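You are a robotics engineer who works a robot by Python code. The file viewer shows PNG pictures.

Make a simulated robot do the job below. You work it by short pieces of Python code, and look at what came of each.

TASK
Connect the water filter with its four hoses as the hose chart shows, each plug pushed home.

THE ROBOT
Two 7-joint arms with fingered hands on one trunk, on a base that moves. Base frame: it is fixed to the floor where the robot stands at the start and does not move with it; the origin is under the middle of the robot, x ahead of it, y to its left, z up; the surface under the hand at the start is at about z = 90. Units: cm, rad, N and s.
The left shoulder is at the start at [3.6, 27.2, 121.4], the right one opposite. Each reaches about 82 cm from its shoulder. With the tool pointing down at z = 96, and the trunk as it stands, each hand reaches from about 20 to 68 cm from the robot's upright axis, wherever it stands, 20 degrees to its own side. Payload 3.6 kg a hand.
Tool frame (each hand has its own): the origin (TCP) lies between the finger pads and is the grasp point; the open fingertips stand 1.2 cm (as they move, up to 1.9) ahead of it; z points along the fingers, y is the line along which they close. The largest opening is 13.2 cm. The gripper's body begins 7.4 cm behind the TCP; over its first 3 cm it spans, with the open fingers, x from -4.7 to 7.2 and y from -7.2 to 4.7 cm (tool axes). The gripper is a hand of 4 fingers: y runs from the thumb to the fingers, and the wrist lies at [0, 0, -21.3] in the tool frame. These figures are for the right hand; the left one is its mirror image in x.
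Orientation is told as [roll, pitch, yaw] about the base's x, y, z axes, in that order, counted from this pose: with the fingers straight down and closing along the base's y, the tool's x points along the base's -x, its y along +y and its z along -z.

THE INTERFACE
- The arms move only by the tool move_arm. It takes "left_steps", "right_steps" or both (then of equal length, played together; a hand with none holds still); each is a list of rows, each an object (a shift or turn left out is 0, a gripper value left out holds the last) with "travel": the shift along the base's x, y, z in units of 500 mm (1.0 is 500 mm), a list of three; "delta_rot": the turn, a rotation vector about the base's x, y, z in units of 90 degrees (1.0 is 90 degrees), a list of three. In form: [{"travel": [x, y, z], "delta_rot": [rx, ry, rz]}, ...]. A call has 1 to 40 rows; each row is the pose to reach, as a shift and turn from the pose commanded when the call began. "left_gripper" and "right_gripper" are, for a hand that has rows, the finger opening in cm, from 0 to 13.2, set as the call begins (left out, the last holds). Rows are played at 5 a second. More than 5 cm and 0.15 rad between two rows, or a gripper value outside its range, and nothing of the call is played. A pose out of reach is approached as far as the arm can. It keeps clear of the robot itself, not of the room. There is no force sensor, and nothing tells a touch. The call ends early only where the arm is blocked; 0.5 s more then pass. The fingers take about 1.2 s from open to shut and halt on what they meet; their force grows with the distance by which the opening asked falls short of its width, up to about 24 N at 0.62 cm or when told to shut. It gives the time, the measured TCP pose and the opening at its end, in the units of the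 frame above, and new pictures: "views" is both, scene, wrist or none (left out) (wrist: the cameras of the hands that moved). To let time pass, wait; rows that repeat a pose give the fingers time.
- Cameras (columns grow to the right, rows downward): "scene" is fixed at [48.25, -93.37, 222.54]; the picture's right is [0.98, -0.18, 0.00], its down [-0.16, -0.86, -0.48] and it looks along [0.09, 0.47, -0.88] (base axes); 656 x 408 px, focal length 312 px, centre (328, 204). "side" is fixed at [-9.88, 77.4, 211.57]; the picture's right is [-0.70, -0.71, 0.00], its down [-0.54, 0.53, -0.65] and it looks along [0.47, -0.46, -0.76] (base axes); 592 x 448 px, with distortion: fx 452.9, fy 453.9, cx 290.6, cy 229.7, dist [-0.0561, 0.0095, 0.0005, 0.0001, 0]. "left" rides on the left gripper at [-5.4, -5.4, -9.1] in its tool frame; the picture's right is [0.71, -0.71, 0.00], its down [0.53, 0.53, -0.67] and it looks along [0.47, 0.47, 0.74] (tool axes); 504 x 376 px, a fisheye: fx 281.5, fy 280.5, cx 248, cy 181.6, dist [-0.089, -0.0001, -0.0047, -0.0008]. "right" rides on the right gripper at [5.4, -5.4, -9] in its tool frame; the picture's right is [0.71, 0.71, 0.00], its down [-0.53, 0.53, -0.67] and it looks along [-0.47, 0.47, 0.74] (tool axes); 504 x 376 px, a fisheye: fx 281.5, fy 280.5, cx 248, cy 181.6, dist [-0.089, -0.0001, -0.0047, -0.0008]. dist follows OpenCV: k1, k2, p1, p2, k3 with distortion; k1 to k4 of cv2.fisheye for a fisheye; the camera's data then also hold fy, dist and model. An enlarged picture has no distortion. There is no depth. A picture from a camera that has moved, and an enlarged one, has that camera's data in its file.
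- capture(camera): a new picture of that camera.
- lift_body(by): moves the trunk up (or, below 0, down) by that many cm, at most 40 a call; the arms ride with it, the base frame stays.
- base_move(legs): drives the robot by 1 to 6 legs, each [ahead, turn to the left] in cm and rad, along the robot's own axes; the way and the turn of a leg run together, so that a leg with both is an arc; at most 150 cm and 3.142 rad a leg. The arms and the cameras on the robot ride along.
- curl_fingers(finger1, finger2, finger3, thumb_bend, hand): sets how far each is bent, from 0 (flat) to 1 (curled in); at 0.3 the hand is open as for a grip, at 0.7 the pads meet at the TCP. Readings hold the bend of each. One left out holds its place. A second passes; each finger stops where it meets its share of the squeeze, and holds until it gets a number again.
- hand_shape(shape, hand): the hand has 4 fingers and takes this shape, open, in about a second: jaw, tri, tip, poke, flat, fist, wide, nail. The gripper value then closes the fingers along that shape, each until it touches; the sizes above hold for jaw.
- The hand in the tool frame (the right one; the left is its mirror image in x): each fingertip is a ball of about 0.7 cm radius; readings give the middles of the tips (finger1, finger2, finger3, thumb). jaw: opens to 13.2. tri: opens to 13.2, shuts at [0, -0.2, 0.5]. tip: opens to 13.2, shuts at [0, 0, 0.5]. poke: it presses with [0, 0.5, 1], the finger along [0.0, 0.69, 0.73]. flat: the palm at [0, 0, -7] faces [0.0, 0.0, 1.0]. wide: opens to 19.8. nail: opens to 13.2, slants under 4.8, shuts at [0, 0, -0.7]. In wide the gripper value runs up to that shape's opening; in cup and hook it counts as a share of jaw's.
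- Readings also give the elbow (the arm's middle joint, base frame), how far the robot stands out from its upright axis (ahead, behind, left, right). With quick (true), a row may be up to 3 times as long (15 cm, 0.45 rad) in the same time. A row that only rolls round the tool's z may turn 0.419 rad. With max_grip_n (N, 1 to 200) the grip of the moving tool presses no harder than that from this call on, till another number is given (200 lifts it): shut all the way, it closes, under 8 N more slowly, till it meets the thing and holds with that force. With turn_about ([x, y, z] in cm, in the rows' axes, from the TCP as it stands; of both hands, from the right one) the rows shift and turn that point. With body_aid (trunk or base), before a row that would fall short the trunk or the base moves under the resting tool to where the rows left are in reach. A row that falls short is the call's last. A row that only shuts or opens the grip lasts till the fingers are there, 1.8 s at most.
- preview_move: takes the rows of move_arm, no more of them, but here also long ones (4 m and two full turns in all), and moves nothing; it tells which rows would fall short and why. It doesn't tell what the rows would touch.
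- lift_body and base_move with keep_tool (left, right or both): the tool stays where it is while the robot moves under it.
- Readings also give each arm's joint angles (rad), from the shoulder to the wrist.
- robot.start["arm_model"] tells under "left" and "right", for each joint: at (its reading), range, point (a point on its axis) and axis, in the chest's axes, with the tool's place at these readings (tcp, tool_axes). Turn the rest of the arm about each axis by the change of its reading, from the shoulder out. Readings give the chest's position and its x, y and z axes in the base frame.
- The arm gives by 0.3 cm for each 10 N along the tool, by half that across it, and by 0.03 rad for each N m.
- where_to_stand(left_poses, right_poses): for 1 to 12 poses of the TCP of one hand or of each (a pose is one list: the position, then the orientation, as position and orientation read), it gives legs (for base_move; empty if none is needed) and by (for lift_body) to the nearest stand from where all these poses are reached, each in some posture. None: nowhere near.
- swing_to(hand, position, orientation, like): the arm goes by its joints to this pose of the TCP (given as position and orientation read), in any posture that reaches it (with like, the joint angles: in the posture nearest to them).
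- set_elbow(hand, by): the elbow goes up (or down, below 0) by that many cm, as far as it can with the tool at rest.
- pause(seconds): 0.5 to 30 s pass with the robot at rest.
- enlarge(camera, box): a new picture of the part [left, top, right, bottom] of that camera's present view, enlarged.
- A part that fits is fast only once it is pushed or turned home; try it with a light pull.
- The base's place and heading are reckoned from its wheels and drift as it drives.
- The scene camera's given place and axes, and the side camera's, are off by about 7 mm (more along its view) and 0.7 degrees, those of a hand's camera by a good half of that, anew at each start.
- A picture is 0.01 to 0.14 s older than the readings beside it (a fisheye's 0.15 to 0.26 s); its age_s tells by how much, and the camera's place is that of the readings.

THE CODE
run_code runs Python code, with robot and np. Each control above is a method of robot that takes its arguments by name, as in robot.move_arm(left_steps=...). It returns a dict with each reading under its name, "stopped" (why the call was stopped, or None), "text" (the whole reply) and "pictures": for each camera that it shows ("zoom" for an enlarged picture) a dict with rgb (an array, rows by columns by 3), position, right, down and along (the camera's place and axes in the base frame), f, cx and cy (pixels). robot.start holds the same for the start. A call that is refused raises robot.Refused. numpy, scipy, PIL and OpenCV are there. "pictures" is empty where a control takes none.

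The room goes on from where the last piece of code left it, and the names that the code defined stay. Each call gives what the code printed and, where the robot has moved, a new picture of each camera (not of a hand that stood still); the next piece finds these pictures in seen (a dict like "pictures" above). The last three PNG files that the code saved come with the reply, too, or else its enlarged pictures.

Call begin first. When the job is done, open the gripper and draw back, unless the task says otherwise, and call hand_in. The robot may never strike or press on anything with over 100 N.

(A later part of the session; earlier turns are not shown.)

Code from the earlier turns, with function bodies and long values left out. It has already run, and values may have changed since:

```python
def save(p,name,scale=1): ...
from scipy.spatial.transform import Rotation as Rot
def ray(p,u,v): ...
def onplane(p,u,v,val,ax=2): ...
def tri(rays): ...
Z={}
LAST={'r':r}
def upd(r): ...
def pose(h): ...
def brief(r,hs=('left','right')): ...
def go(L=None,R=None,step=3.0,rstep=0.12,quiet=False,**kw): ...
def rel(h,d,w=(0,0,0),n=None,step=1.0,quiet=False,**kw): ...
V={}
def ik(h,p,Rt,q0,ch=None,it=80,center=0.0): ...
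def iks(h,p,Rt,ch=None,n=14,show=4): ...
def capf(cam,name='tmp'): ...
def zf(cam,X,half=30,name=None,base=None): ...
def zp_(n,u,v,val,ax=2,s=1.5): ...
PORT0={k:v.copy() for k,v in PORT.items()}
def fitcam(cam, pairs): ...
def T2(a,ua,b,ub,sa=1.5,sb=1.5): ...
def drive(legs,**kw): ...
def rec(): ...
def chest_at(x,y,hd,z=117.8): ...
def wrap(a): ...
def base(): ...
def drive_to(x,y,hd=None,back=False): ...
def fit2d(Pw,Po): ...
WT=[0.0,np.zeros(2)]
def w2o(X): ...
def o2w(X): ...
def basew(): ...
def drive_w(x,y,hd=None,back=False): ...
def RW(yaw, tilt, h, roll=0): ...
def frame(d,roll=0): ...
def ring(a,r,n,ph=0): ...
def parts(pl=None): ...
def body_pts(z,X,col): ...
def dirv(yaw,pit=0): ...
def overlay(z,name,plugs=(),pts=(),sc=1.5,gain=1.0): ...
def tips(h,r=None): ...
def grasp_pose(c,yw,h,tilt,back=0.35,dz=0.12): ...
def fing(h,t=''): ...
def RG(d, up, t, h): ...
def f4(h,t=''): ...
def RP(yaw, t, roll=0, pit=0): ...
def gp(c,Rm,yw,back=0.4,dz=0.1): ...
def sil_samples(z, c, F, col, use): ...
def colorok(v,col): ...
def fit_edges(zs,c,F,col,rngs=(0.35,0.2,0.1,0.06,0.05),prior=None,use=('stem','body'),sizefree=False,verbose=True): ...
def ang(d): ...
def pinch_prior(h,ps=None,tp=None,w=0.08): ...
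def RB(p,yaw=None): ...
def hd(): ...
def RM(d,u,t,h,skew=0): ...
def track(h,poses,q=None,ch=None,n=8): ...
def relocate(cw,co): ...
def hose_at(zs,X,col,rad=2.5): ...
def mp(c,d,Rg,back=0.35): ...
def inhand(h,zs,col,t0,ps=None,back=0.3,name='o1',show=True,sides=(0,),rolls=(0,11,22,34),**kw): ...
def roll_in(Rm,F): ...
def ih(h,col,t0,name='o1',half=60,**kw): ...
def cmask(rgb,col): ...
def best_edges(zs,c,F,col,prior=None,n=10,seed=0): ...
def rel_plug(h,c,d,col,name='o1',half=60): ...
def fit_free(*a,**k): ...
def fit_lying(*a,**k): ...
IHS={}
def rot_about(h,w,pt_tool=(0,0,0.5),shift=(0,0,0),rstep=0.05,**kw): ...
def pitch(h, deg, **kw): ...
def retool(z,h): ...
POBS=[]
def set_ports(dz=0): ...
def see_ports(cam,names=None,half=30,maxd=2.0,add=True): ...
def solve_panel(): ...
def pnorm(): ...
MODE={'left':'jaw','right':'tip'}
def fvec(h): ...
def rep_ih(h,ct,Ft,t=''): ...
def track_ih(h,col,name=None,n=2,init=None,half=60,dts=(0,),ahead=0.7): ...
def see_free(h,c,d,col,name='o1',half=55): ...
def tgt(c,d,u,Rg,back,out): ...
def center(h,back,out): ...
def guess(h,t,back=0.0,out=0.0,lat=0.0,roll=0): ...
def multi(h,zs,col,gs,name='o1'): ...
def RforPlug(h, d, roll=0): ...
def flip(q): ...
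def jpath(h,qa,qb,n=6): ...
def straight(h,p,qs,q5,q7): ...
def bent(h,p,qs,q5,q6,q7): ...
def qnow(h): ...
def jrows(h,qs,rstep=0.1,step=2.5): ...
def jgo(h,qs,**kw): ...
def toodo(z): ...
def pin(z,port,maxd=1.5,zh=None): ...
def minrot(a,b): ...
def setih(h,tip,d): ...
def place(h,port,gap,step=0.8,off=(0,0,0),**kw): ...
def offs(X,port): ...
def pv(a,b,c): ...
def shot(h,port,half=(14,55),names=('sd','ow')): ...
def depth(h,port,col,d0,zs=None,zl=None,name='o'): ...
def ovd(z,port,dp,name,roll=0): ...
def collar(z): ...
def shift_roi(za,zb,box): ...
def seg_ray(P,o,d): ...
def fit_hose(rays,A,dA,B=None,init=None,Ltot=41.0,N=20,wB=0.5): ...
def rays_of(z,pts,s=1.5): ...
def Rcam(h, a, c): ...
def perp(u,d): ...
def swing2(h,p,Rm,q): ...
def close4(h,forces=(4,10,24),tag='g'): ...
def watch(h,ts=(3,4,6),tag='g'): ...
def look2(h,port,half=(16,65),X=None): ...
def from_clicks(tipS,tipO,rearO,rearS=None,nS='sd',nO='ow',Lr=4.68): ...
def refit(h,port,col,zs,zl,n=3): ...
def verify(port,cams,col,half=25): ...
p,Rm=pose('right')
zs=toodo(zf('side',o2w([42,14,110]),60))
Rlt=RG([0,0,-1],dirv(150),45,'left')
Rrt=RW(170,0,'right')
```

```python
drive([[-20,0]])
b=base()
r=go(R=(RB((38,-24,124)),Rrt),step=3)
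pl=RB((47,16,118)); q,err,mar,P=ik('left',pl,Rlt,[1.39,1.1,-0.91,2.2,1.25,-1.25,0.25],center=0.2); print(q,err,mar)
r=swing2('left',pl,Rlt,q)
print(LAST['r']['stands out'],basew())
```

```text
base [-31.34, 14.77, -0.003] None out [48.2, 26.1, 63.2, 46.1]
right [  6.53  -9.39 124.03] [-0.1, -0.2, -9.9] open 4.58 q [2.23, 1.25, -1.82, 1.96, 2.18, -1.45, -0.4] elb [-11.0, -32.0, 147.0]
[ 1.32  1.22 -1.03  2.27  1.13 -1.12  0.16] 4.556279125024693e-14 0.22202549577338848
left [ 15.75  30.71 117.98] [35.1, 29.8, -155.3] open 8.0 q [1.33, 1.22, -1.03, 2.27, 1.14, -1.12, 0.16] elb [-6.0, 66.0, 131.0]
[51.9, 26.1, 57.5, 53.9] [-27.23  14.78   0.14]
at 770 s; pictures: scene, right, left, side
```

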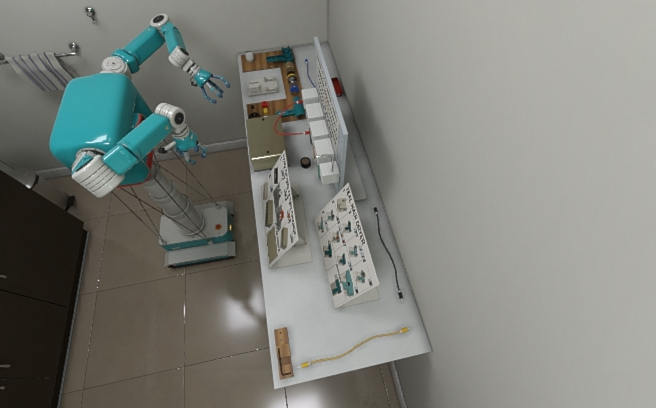

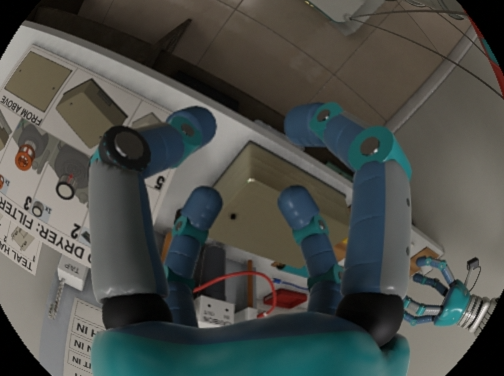

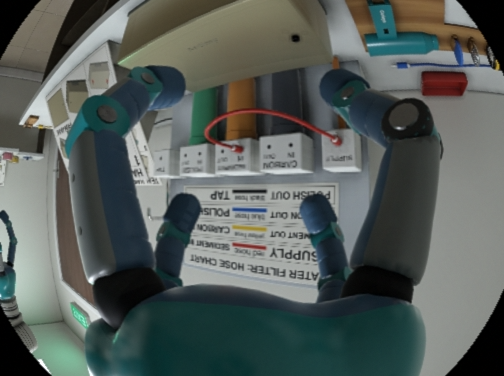

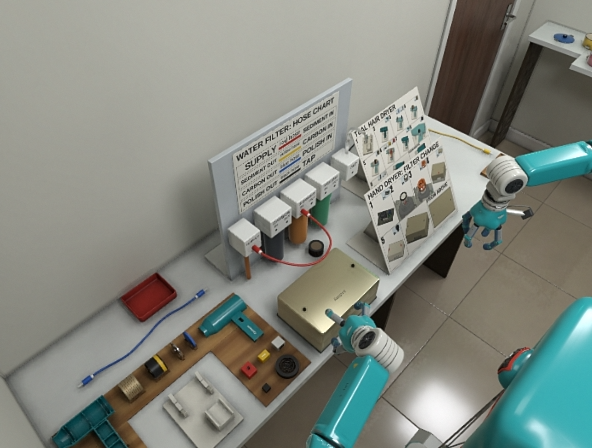

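```python
r=go(L=(RB((45,20,136)),None),step=3,quiet=True)
drive_w(-20,-56,-10)
print(basew())
```

```text
base [-25.39, -59.24, -0.17] None out [49.7, 26.1, 58.6, 53.9]
[-21.05 -59.2   -9.54]
at 783 s; pictures: scene, right, left, side
```

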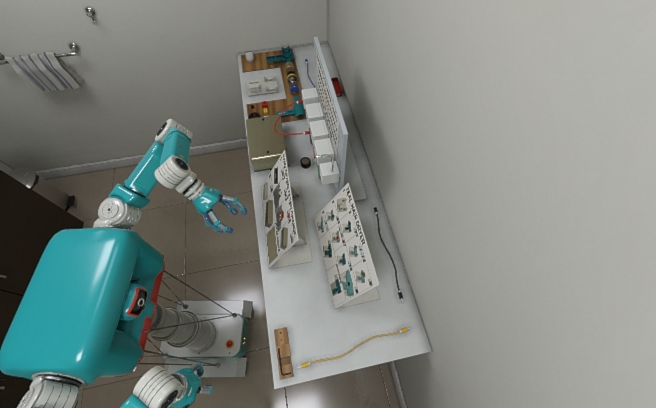

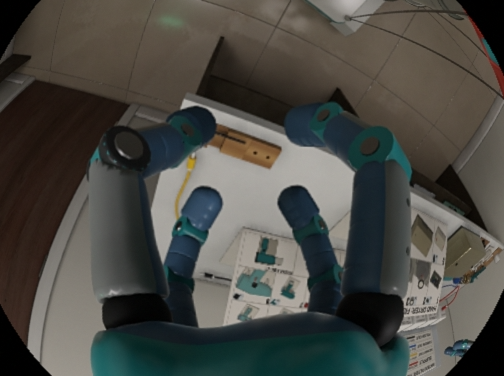

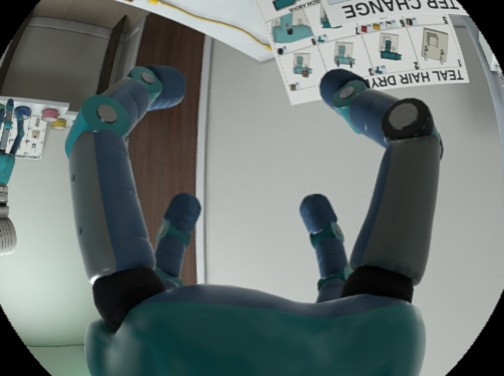

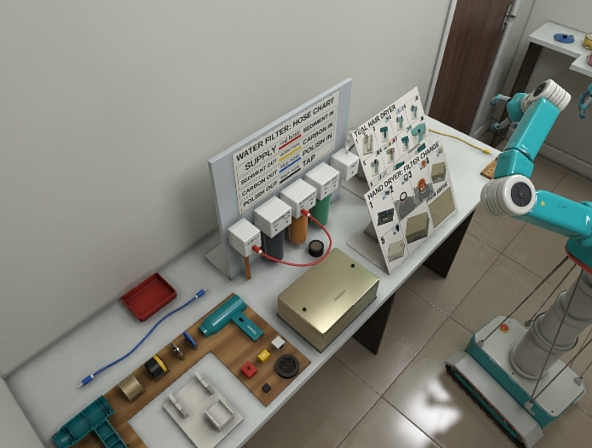

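```python
drive([[19,0]])
r=upd(robot.lift_body(by=-7)); print(r['chest position'],r['stopped'])
cw,yww,_=fit_lying([Z['y1']],zp_('y1',622,393,90.8),186,'yellow')
print('pred odo',w2o(cw))
r=go(R=(w2o(cw)+[-3,0,16],RW(180,0,'right')),step=3)
capf('right','r'); save(V['r'],'vr.png',1.5)
```

```text
base [-6.64, -61.92, -0.166] None out [49.6, 26.0, 58.6, 53.9]
[-6.17, -61.95, 118.45] None
plug [ 41.26 -87.95  90.8 ] yaw 186.5 roll -4.9 af 1.45 L 2.55 rms 0.020
pred odo [ 36.82 -88.21  90.8 ]
right [ 33.93 -88.03 106.59] [0.1, 0.2, -0.1] open 4.58 q [1.51, 0.97, -1.14, 1.82, 1.73, -1.67, -0.56] elb [16.0, -111.0, 124.0]
at 788 s; pictures: scene, right, left, side, vr.png
```

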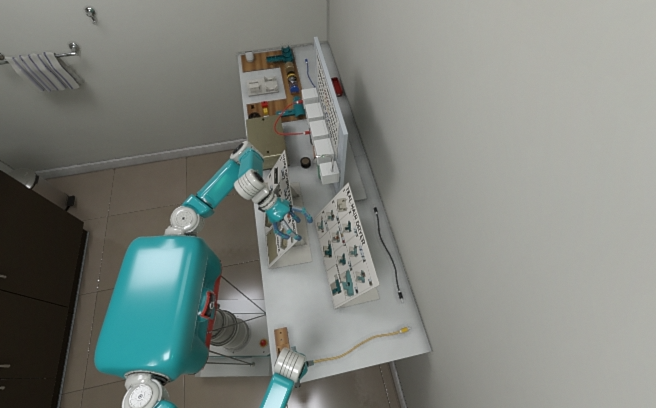

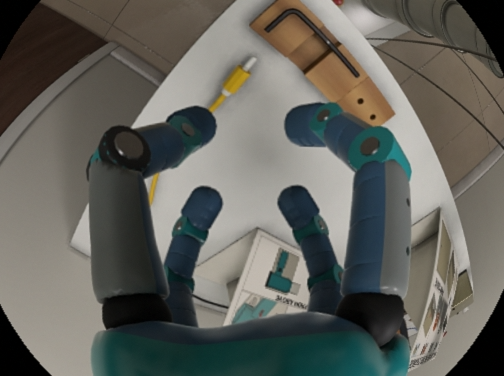

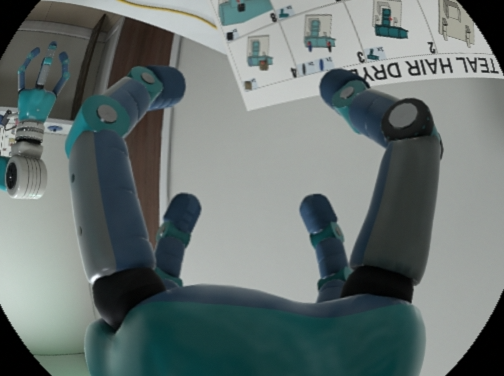

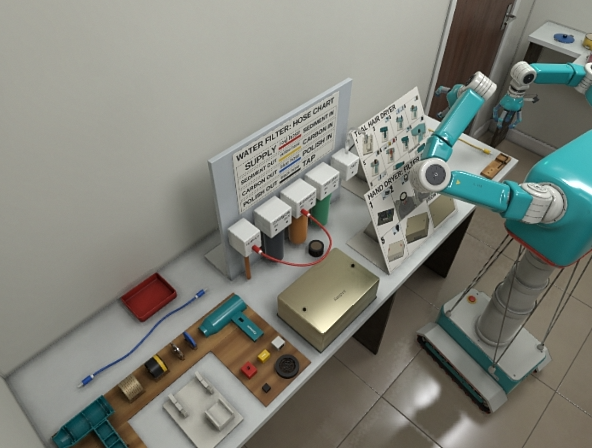

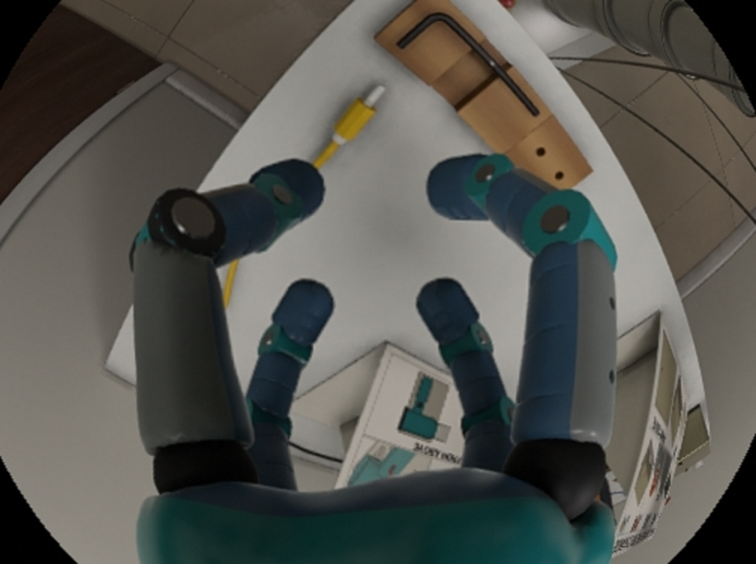

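```python
X=onplane(V['r'],355/1.5,118/1.5,90.8); print(X)
z=zf('right',X,30,'yr'); c,yw,rl=fit_lying([z],X,186,'yellow'); overlay(z,'o1',[(c,frame(dirv(yw),rl))],sc=1)
dth=np.radians(yw-yww)-WT[0]; print('yaw diff',np.degrees(dth))
relocate(cw,c); print(basew())
for n_,(u_,v_) in dict(a=(375,38),b=(562,190),c=(593,172)).items(): print(n_,[o2w(onplane(V['r'],u_/1.5,v_/1.5,h_)).round(1) for h_ in (90,92)])
print([zp_('y1',472,543,92),zp_('y1',300,583,92)])
```

```text
[ 35.81 -87.8   90.8 ]
plug [ 35.85 -87.73  90.8 ] yaw 187.8 roll 21.4 af 1.45 L 2.55 rms 0.019
yaw diff 1.5016878488745051
[ -1.33 -62.29  -9.2 ]
a [array([ 36.6, -90.9,  90. ]), array([ 36.4, -91.1,  92. ])]
b [array([ 33.9, -73.3,  90. ]), array([ 33.9, -74.9,  92. ])]
c [array([ 30.9, -72.9,  90. ]), array([ 31.1, -74.5,  92. ])]
[array([ 36.56, -90.97,  92.  ]), array([ 31.6 , -91.11,  92.  ])]
at 788 s; pictures: yr.png, o1.png
```

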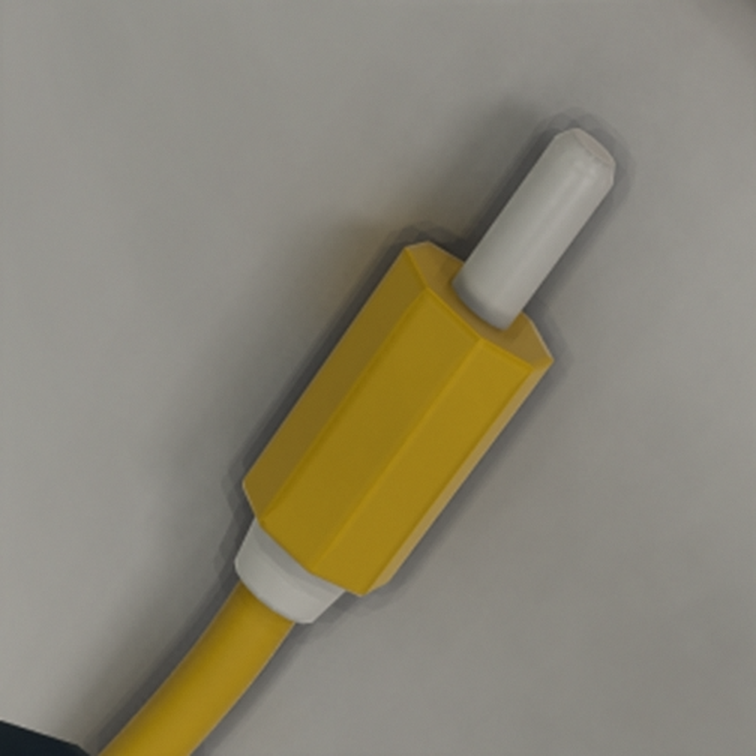

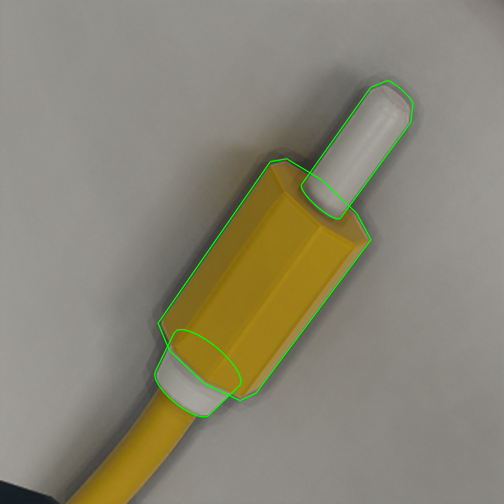

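```python
Rc=RG(dirv(yw),[0,0,1],0,'right'); pc=c-0.6*dirv(yw)+[0,0,0.65]
r=go(R=(pc+[0,0,4],Rc),step=2,right_gripper=4.2,quiet=True)
z=retool(zf('right',c,50),'right'); c,yw,rl=fit_lying([z],c,yw,'yellow'); pc=c-0.6*dirv(yw)+[0,0,0.65]
r=go(R=(pc,Rc),step=0.8); print(tips('right'))
rel('right',(0,0,0),n=3,right_gripper=3.3,quiet=True); print(tips('right'))
```

```text
plug [ 36.1  -87.82  90.8 ] yaw 187.5 roll 22.0 af 1.45 L 2.55 rms 0.033
right [ 36.61 -87.5   91.5 ] [-0.2, 0.0, -37.0] open 4.14 q [1.29, 0.82, -1.31, 1.69, 1.46, -1.44, 0.03] elb [18.0, -109.0, 117.0]
[[ 34.41 -85.81  90.99]
 [ 38.19 -85.34  91.  ]
 [ 38.85 -89.26  90.97]
 [ 35.01 -89.61  90.98]]
[[ 35.11 -86.49  91.2 ]
 [ 37.78 -86.    91.25]
 [ 38.12 -88.84  91.23]
 [ 35.38 -89.25  91.26]]
at 794 s; pictures: scene, right, side, 1035_zoom.png
```

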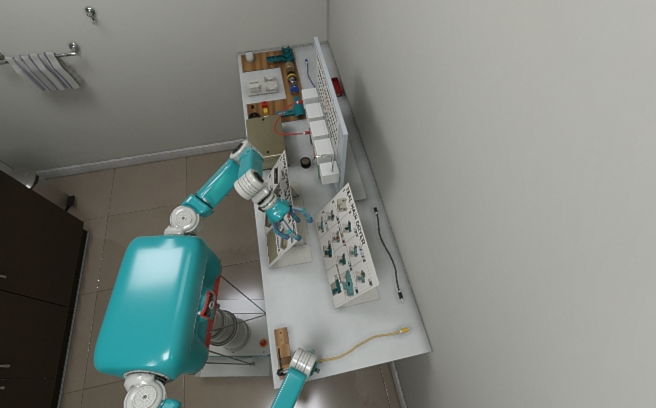

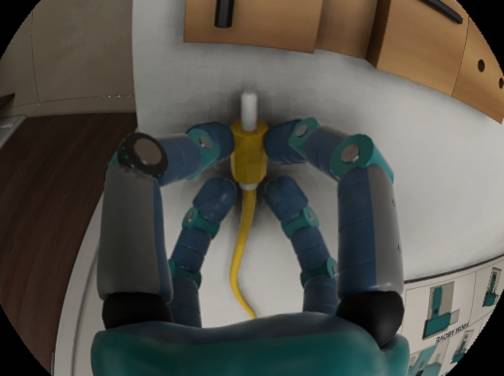

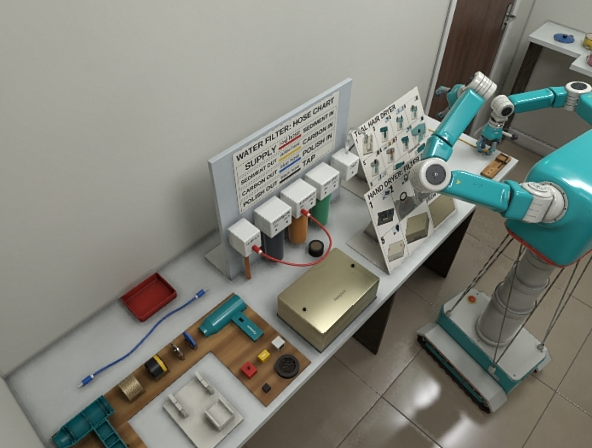

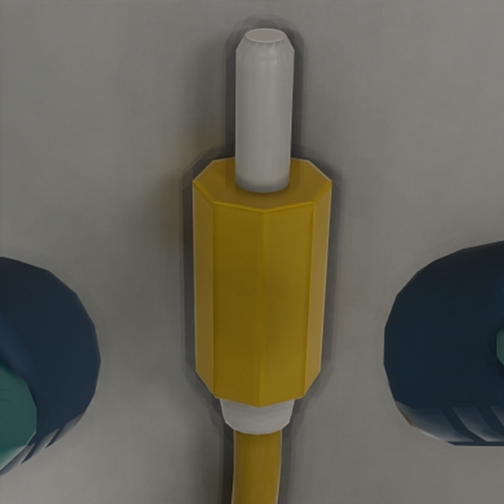

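```python
rel('right',(0.8,6,-0.1),w=(0,0,np.radians(-8)),step=0.6,quiet=True)
rel('right',(2.2,10.5,0),w=(0,0,np.radians(-15)),step=0.6)
rel('right',(0,0,0),n=3,right_gripper=4.6,quiet=True)
rel('right',(0,0,7),step=1.5,quiet=True)
upd(robot.hand_shape(shape='tip',hand='right')); MODE['right']='tip'
rel('right',(0,0,0),n=4,right_gripper=3.5,quiet=True)
z=zf('scene',[55,-76,91],65,'y1')
```

```text
right [ 39.75 -71.09  91.33] [-0.1, -0.3, -60.2] open 3.34 q [1.41, 0.34, -1.31, 1.33, 1.42, -1.5, 0.57] elb [24.0, -95.0, 116.0]
at 807 s; pictures: scene, right, side, y1.png
```

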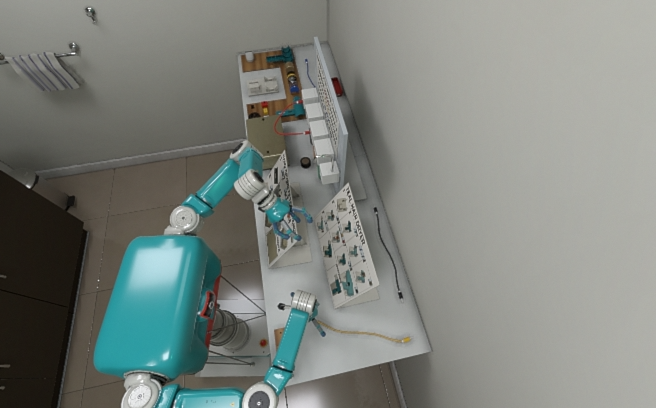

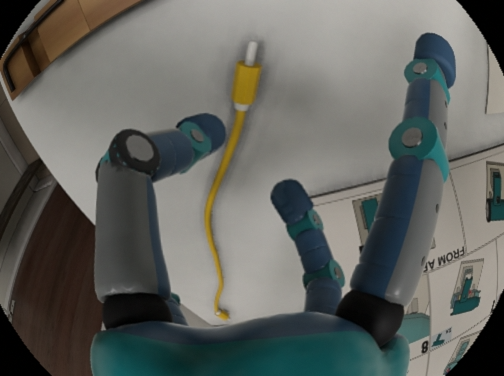

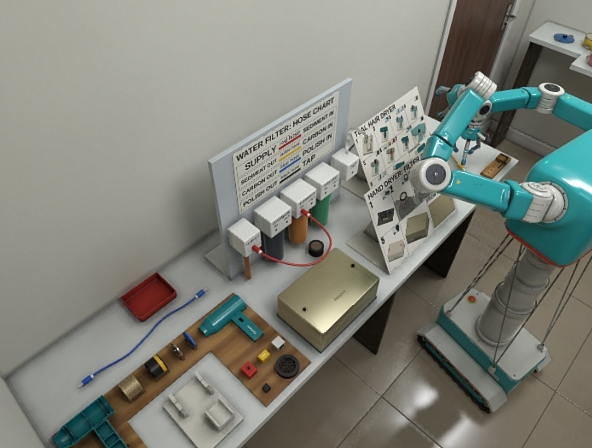

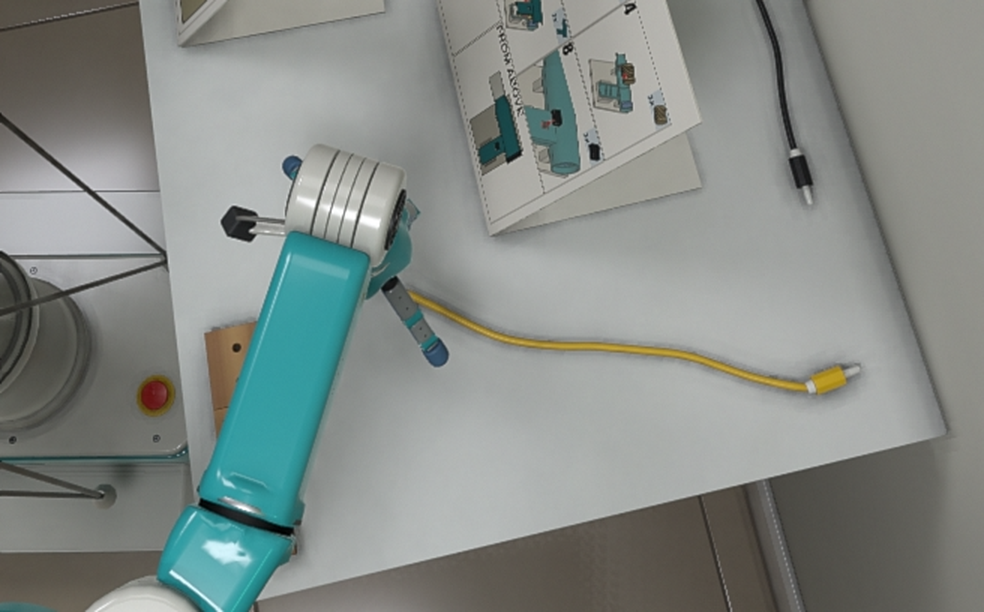

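```python
capf('right','r'); X=onplane(V['r'],246,85,90.8)
z=retool(zf('right',X,40),'right'); c,yw,rl=fit_lying([z],X,160,'yellow')
Rp=RW(yw,0,'right'); r=go(R=(gp(c,Rp,yw,0.3,0.03)+[0,0,2.5],Rp),step=1.5)
z=retool(zf('right',c,50),'right'); c,yw,rl=fit_lying([z],c,yw,'yellow'); c2,F2,inl=best_edges([z],c,frame(dirv(yw),rl),'yellow',n=2,prior=lambda c_,F_:[(c_[2]-90.8)/0.01,F_[2,0]/0.02]); print(c2,ang(F2[:,0]),inl)
overlay(z,'o1',[(c2,F2)],sc=1); print(o2w(c),tips('right'))
```

```text
plug [ 38.47 -71.11  90.8 ] yaw 155.2 roll 22.0 af 1.45 L 2.55 rms 0.020
right [ 38.62 -71.29  93.94] [-0.1, 0.0, -25.0] open 3.5 q [1.45, 0.39, -1.29, 1.41, 1.47, -1.52, -0.0] elb [24.0, -96.0, 117.0]
plug [ 38.39 -71.17  90.8 ] yaw 155.2 roll -19.7 af 1.45 L 2.55 rms 0.016
[ 38.5  -71.11  90.59] [155.66   0.02] 128
[ 43.74 -71.38  90.8 ] [[ 30.18 -67.33  94.61]
 [ 39.58 -69.04  93.43]
 [ 46.86 -75.12  94.52]
 [ 37.53 -73.43  93.44]]
at 809 s; pictures: scene, right, side, o1.png
```

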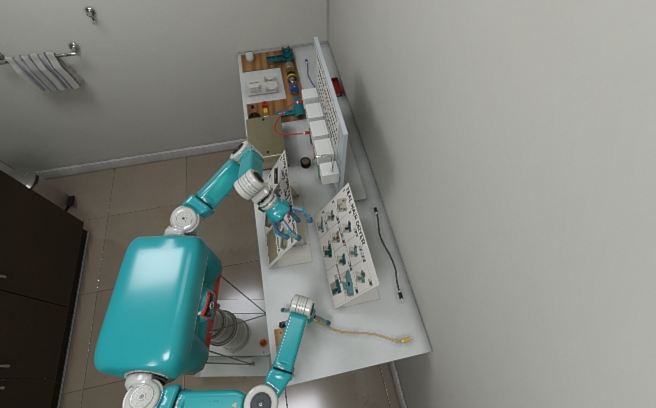

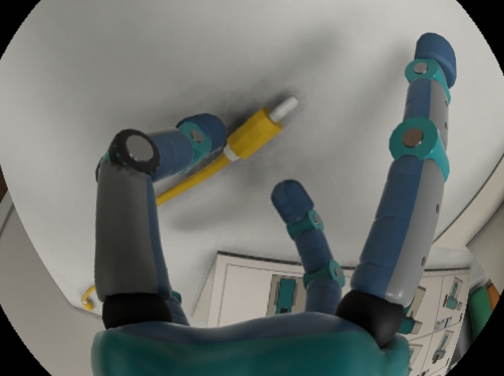

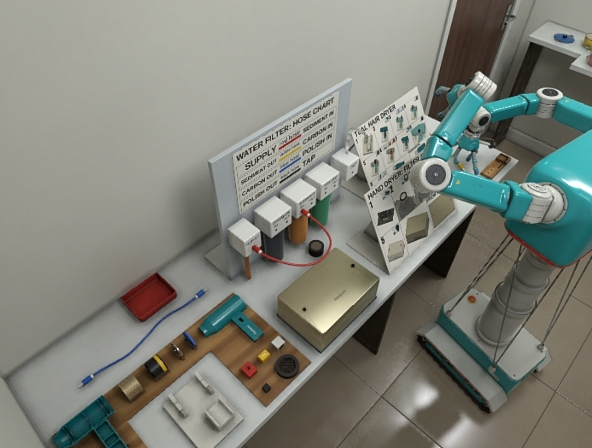

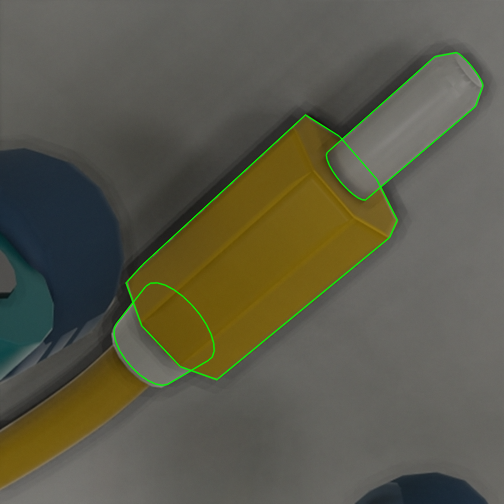

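```python
cc=np.r_[(c[:2]+c2[:2])/2,90.8]
Rp=RW(yw,0,'right'); r=go(R=(gp(cc,Rp,yw,0.3,0.03),Rp),step=0.6); print(tips('right')[[1,3]],cc)
rel('right',(0,0,0),n=6,right_gripper=0,max_grip_n=24,quiet=True); f4('right')
rel('right',(0,0,3),step=0.6,quiet=True); f4('right')
IHS['right']=guess('right',0,0.3,0.1)
track_ih('right','yellow','o1',dts=(0,-10))
```

```text
right [ 38.79 -71.03  91.37] [-0.1, 0.1, -25.0] open 3.52 q [1.41, 0.36, -1.31, 1.39, 1.44, -1.49, -0.02] elb [24.0, -96.0, 116.0]
[[ 39.75 -68.78  90.86]
 [ 37.7  -73.17  90.87]] [ 38.45 -71.14  90.8 ]
 open 1.31 [0.2, 0.68, 0.23, 0.66] [[8.26, 0.01, 0.2], [0.01, 1.18, 0.39], [-7.93, 0.0, 0.31], [-0.02, -1.25, 0.47]]
 open 1.33 [0.19, 0.68, 0.26, 0.66] [[8.19, -0.07, 0.06], [0.01, 1.18, 0.39], [-7.6, -0.01, 0.46], [-0.02, -1.25, 0.47]]
right t=814 inl 100 tilt 3.0 side 2.8 | back 0.23 out 0.23 lat 0.10 | roll 22 tip [3.11 0.24 0.89]
at 814 s; pictures: scene, right, side, o1.png
```

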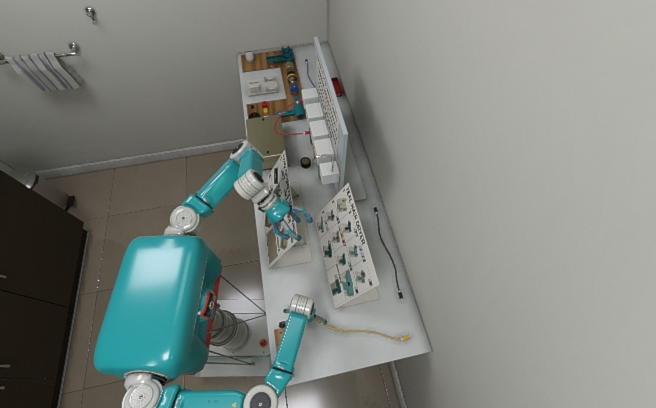

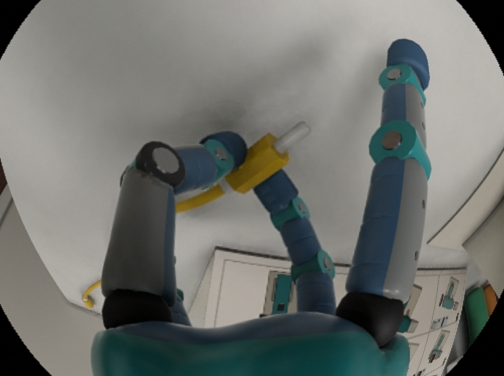

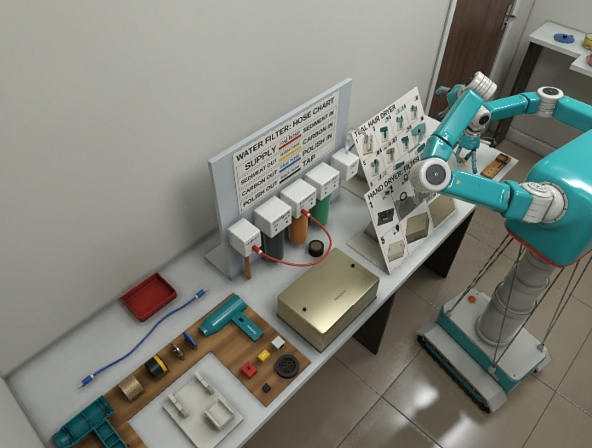

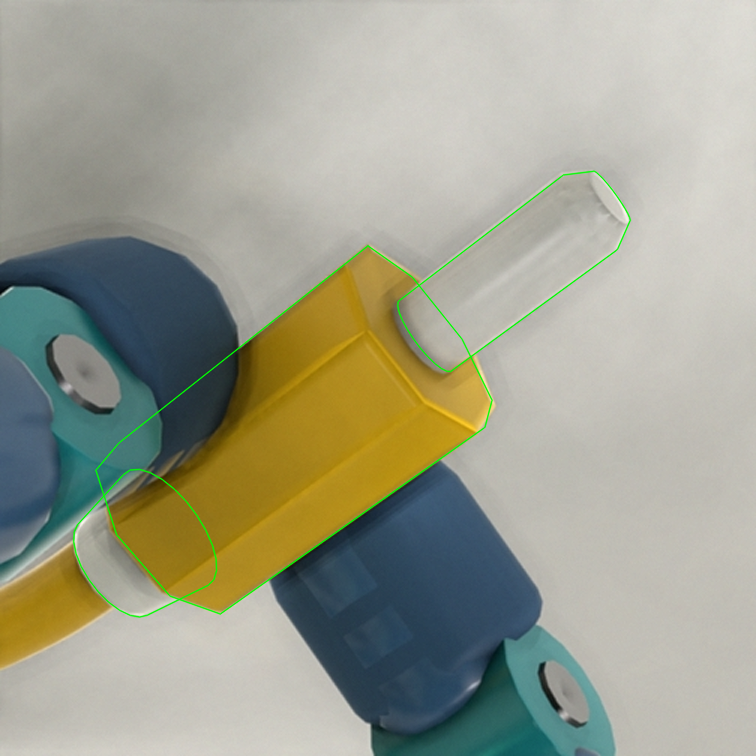

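```python
rel('right',(2,-3,14),step=2.0,quiet=True)
r=upd(robot.lift_body(by=8)); print(r['chest position'],r['stopped']); brief(r)
track('right',[((41,-76,134),RW(140,5,'right')),((38,-76,148),RW(70,30,'right'))])
r=go(R=((41,-76,134),RW(140,5,'right')),step=2.0); f4('right')
```

```text
[-6.32, -62.03, 126.78] None
left [ 41.29 -49.18 136.71] [35.3, 29.9, -164.3] open 8.0 q [1.39, 1.16, -0.44, 2.05, 1.53, -1.62, -0.1] elb [27.0, -17.0, 134.0]
right [ 40.66 -74.03 116.15] [-0.1, 0.3, -24.5] open 1.33 q [1.48, 0.37, -0.87, 1.32, 1.4, -1.94, -0.14] elb [24.0, -96.0, 128.0]
right [ 41 -76 134] [ 2.08  0.49 -1.41  0.84  2.12 -1.88 -0.16] err 0.0 margin 0.10 elbow [ 20. -92. 146.] wrist [ 42. -77. 155.]
right [ 38 -76 148] [ 2.21  0.78 -1.32  1.    2.36 -1.64  1.12] err 0.0 margin 0.12 elbow [ 14. -99. 151.] wrist [ 34. -86. 166.]
right [ 41.18 -76.08 134.17] [0.3, 5.0, -40.1] open 1.33 q [2.04, 0.48, -1.27, 0.83, 2.01, -1.94, -0.14] elb [20.0, -93.0, 145.0]
 open 1.33 [0.18, 0.68, 0.26, 0.66] [[8.32, -0.06, 0.05], [0.01, 1.18, 0.39], [-7.6, -0.01, 0.46], [-0.02, -1.25, 0.47]]
at 821 s; pictures: scene, right, left, side
```

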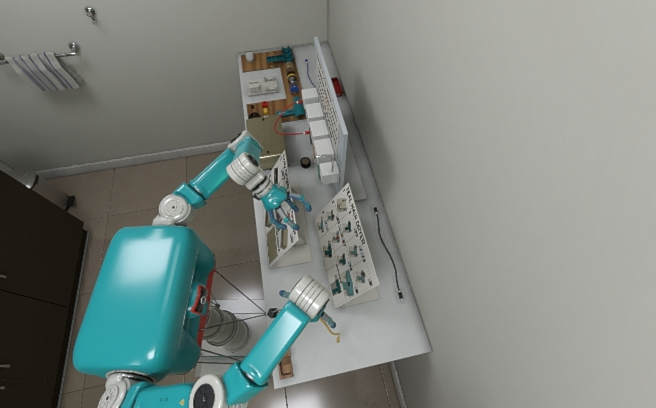

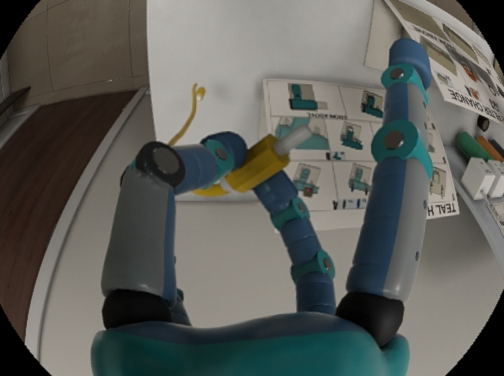

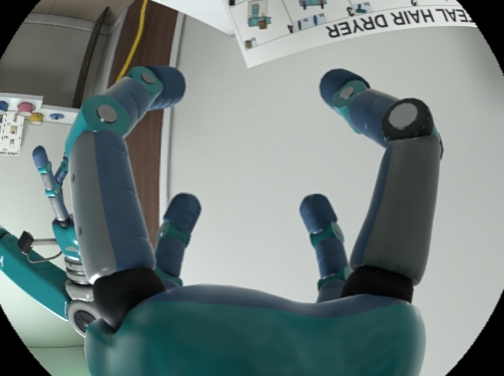

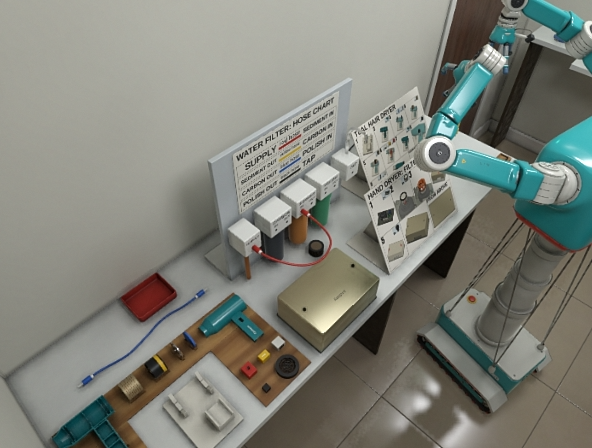

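```python
r=go(R=(RB((45,-8,152)),RW(hd()+50,32,'right')),L=(RB((42,26,128)),None),step=2.0,rstep=0.1); f4('right')
drive([[-20,0]]); print(basew())
drive_w(-22,10,0); print(basew()); f4('right')
```

```text
left [ 39.   -43.17 128.21] [35.3, 29.9, -164.3] open 8.0 q [0.94, 1.4, -0.24, 2.3, 1.55, -1.39, -0.16] elb [20.0, -9.0, 130.0]
right [ 36.39 -77.3  152.04] [0.0, 31.9, -139.6] open 1.29 q [2.32, 0.87, -1.31, 1.15, 2.17, -1.6, 1.7] elb [11.0, -101.0, 153.0]
 open 1.29 [0.18, 0.68, 0.28, 0.66] [[8.32, -0.06, 0.05], [0.01, 1.18, 0.39], [-7.52, -0.03, 0.41], [-0.02, -1.25, 0.47]]
base [-26.23, -58.54, -0.172] None out [50.5, 26.0, 63.4, 42.0]
[-20.92 -58.98  -9.66]
base [-29.07, 14.36, 0.012] None out [50.4, 25.0, 63.3, 42.1]
[-24.01  13.91   0.88]
 open 1.29 [0.18, 0.69, 0.28, 0.66] [[8.32, -0.06, 0.05], [-0.08, 0.95, 0.39], [-7.52, -0.03, 0.41], [0.04, -1.21, 0.34]]
at 856 s; pictures: scene, right, left, side
```

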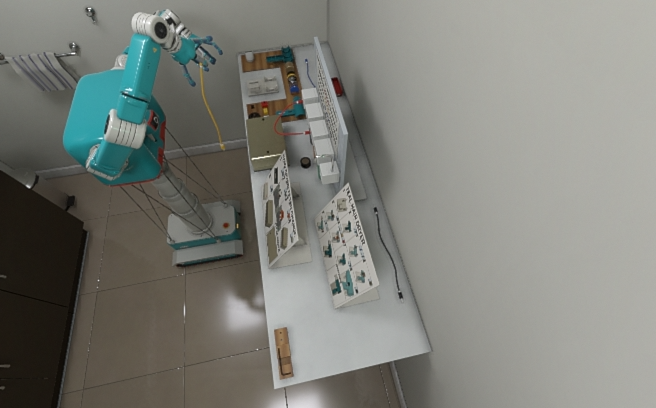

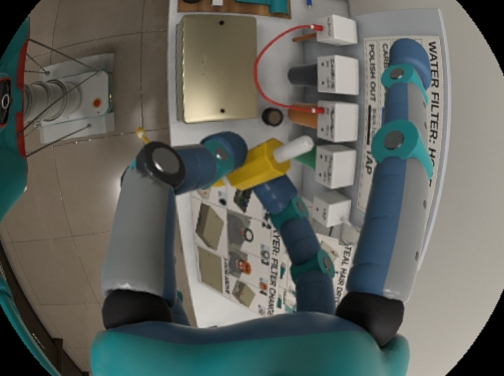

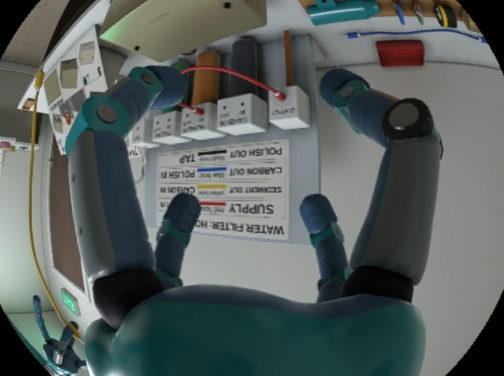

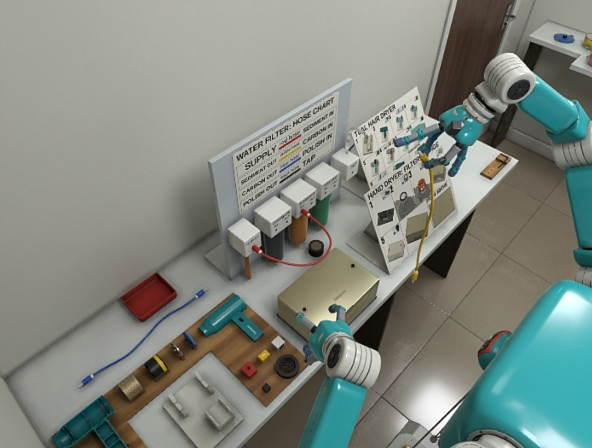

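```python
r=go(R=(RB((45,0,154)),RW(hd()+40,32,'right')),step=2.0,rstep=0.1)
drive([[14.5,0]]); print(basew())
r=go(L=(RB((46,20,122)),Rcam('left',dirv(hd()-25,-10),[0,0,1])),step=2.5) if False else None
capf('left','l'); capf('right','r'); save(V['l'],'vl.png',1.5); save(V['r'],'vr.png',1.5); f4('right')
```

```text
right [ 16.17  14.72 153.89] [0.2, 32.3, -139.4] open 1.29 q [2.42, 0.6, -1.34, 0.88, 2.09, -1.62, 1.86] elb [-6.0, -11.0, 155.0]
base [-14.72, 15.0, 0.02] None out [51.8, 26.0, 63.3, 34.3]
[-9.67 14.6   1.34]
 open 1.29 [0.18, 0.69, 0.28, 0.66] [[8.32, -0.06, 0.05], [-0.08, 0.95, 0.39], [-7.52, -0.03, 0.41], [0.04, -1.21, 0.34]]
at 862 s; pictures: scene, right, left, side, vl.png, vr.png
```

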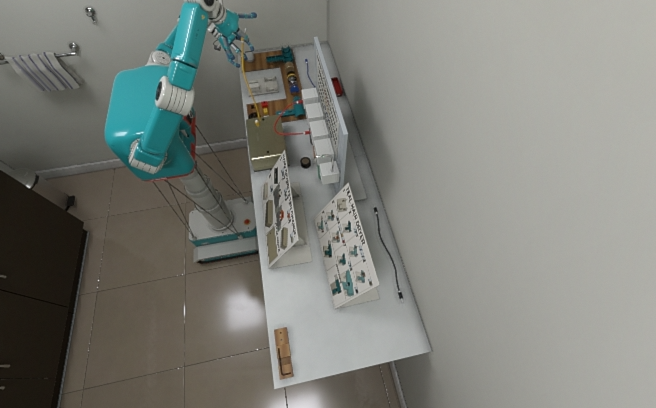

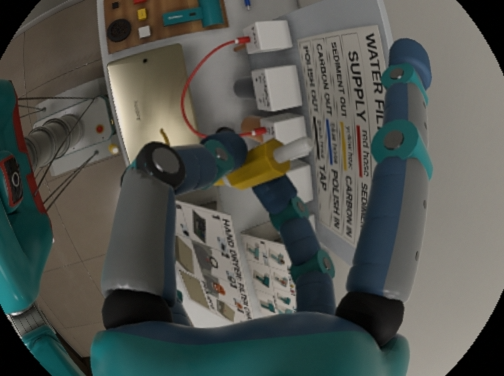

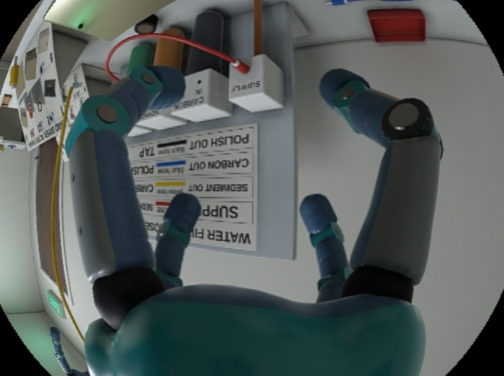

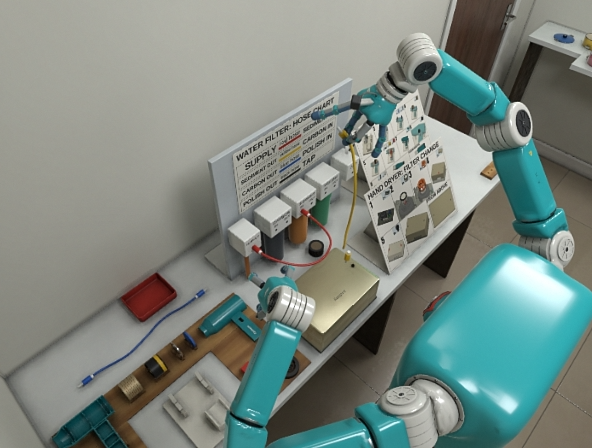

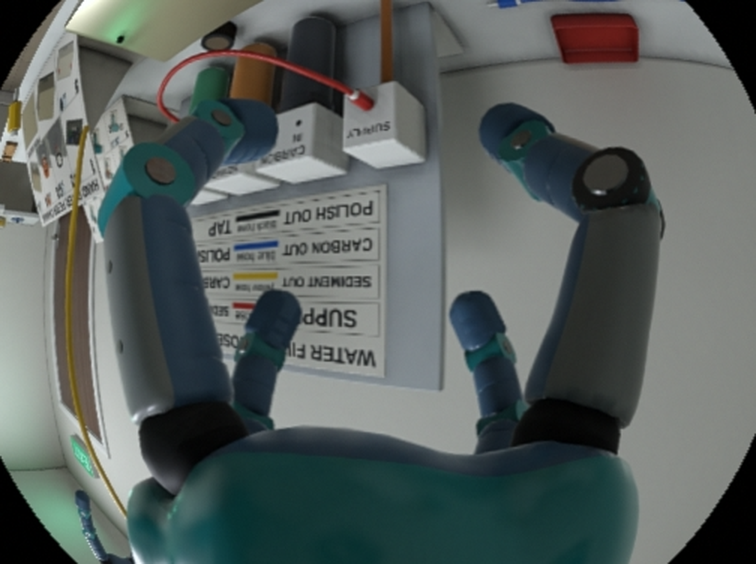

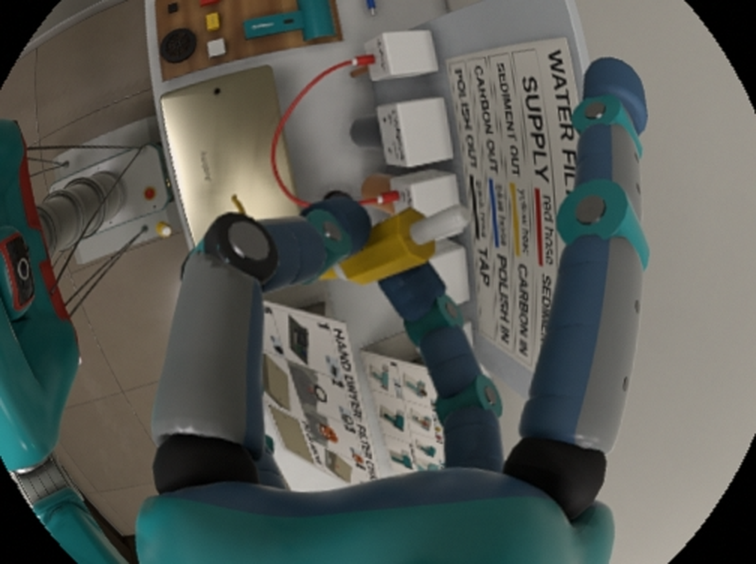

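```python
n0=dirv(1.5)
A=onplane(V['r'],365/1.5,61/1.5,109.96); B=onplane(V['r'],390/1.5,198/1.5,109.96); A2=onplane(V['l'],365/1.5,101/1.5,109.96); C2=onplane(V['l'],298/1.5,123/1.5,109.96); print(A,B,A2,C2)
th,t_=fit2d([PORT0['SU']-1.29*n0,PORT0['SI']-1.29*n0,PORT0['SU']-1.29*n0,PORT0['CI']],[A,B,A2,C2])
WT[0]=th; WT[1]=t_; set_ports(); POBS.clear(); print(basew())
FREE=['CI','CO','SO','PI','PO','TA']
see_ports('left',FREE,half=25,maxd=1.5); see_ports('right',FREE,half=20,maxd=1.5)
zs=toodo(zf('side',o2w([28,10,114]),40)); Z['sd']=zs; save(zs,'sd.png',1.5)
zc=toodo(zf('scene',o2w([28,10,114]),25)); Z['sc']=zc; save(zc,'sc.png',1.5)
```

```text
[ 49.46  27.38 109.96] [ 50.     6.91 109.96] [ 49.95  27.48 109.96] [ 51.03  18.   109.96]
yaw -0.7758126232695516 shift at centre [-6.97  0.09] res [0.23 0.05 0.27 0.12]
[-7.68 14.04  1.92]
left {'CI': [0.1, 0.02]}
right {'CI': [0.28, 0.01], 'CO': [0.31, 0.18]}
at 867 s; pictures: sd.png, sc.png
```

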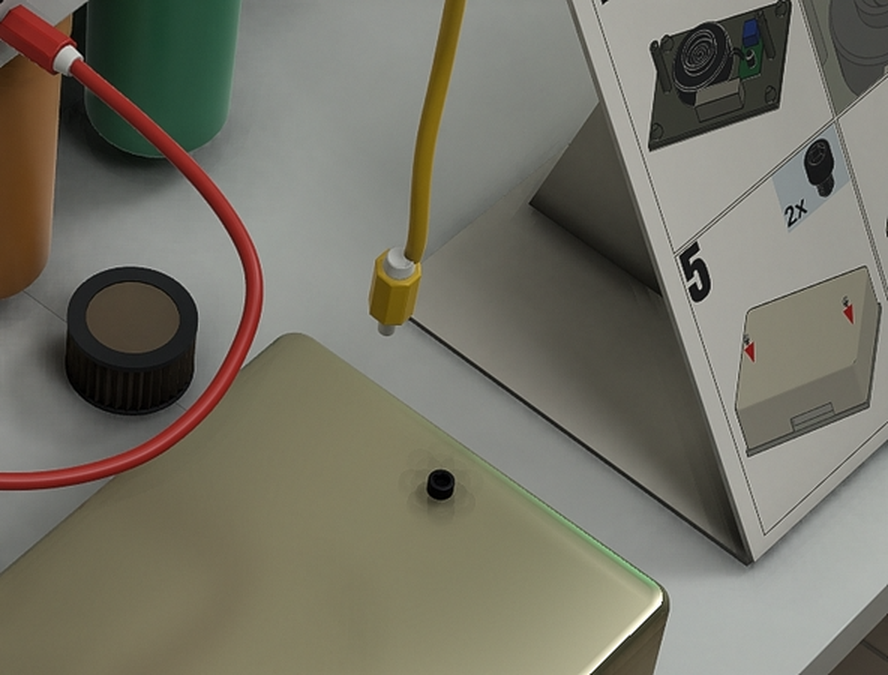

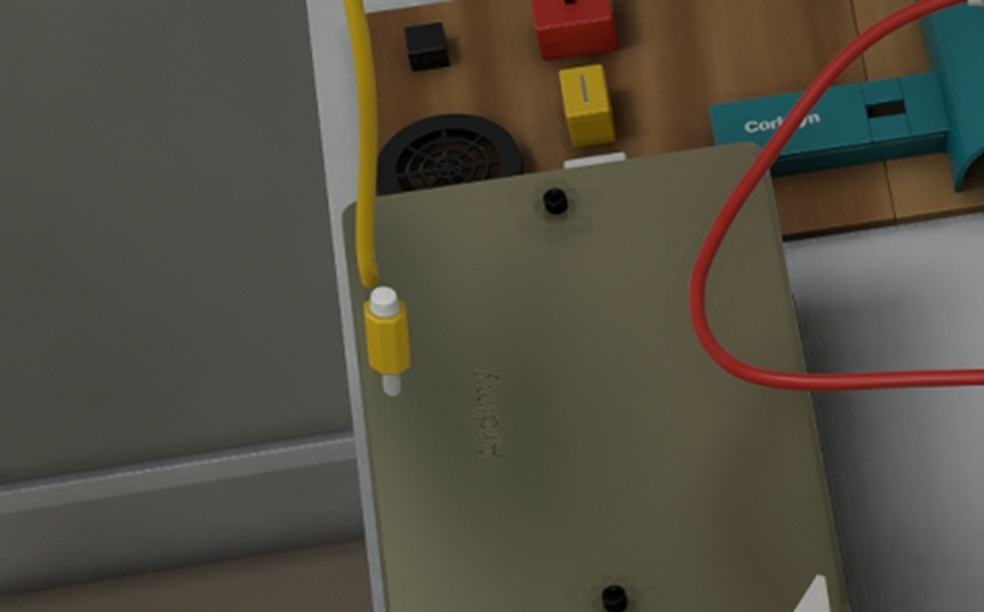

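```python
r=go(R=((37.5,18,151.5),RW(35,40,'right')),step=0.45,rstep=0.02)
upd(robot.pause(seconds=6))
def quick2(X,col,hs=(22,14)):
    zs=toodo(zf('side',o2w(X),hs[0])); zc=toodo(zf('scene',o2w(X),hs[1])); out=[]
    for z in (zs,zc):
        pts,s=body_pts(z,np.array(X,float),col); out.append(ray(z,*pts.mean(0)))
    Z['sd'],Z['sc']=zs,zc; return tri(out)
X=np.array([32,13,112.])
for i in range(4):
    X,miss=quick2(X,'yellow'); print(X,miss); upd(robot.pause(seconds=0.5))
save(Z['sd'],'sd.png',1); save(Z['sc'],'sc.png',1); f4('right')
```

```text
right [ 37.63  18.14 151.41] [0.2, 39.8, -144.8] open 1.32 q [2.35, 0.49, -1.37, 0.78, 1.97, -1.43, 1.9] elb [11.0, -8.0, 153.0]
[ 34.78  15.54 110.7 ] [0.057976369956244445, 0.057976369956233925]
[ 34.78  15.54 110.69] [0.056112243327029035, 0.056112243327042746]
[ 34.78  15.54 110.69] [0.05622026977968969, 0.056220269779698344]
[ 34.78  15.54 110.69] [0.05651406624132565, 0.05651406624134296]
 open 1.32 [0.18, 0.69, 0.28, 0.66] [[8.32, -0.06, 0.05], [-0.03, 0.93, 0.4], [-7.52, -0.03, 0.41], [-0.07, -1.1, 0.38]]
at 883 s; pictures: scene, right, side, sd.png, sc.png
```

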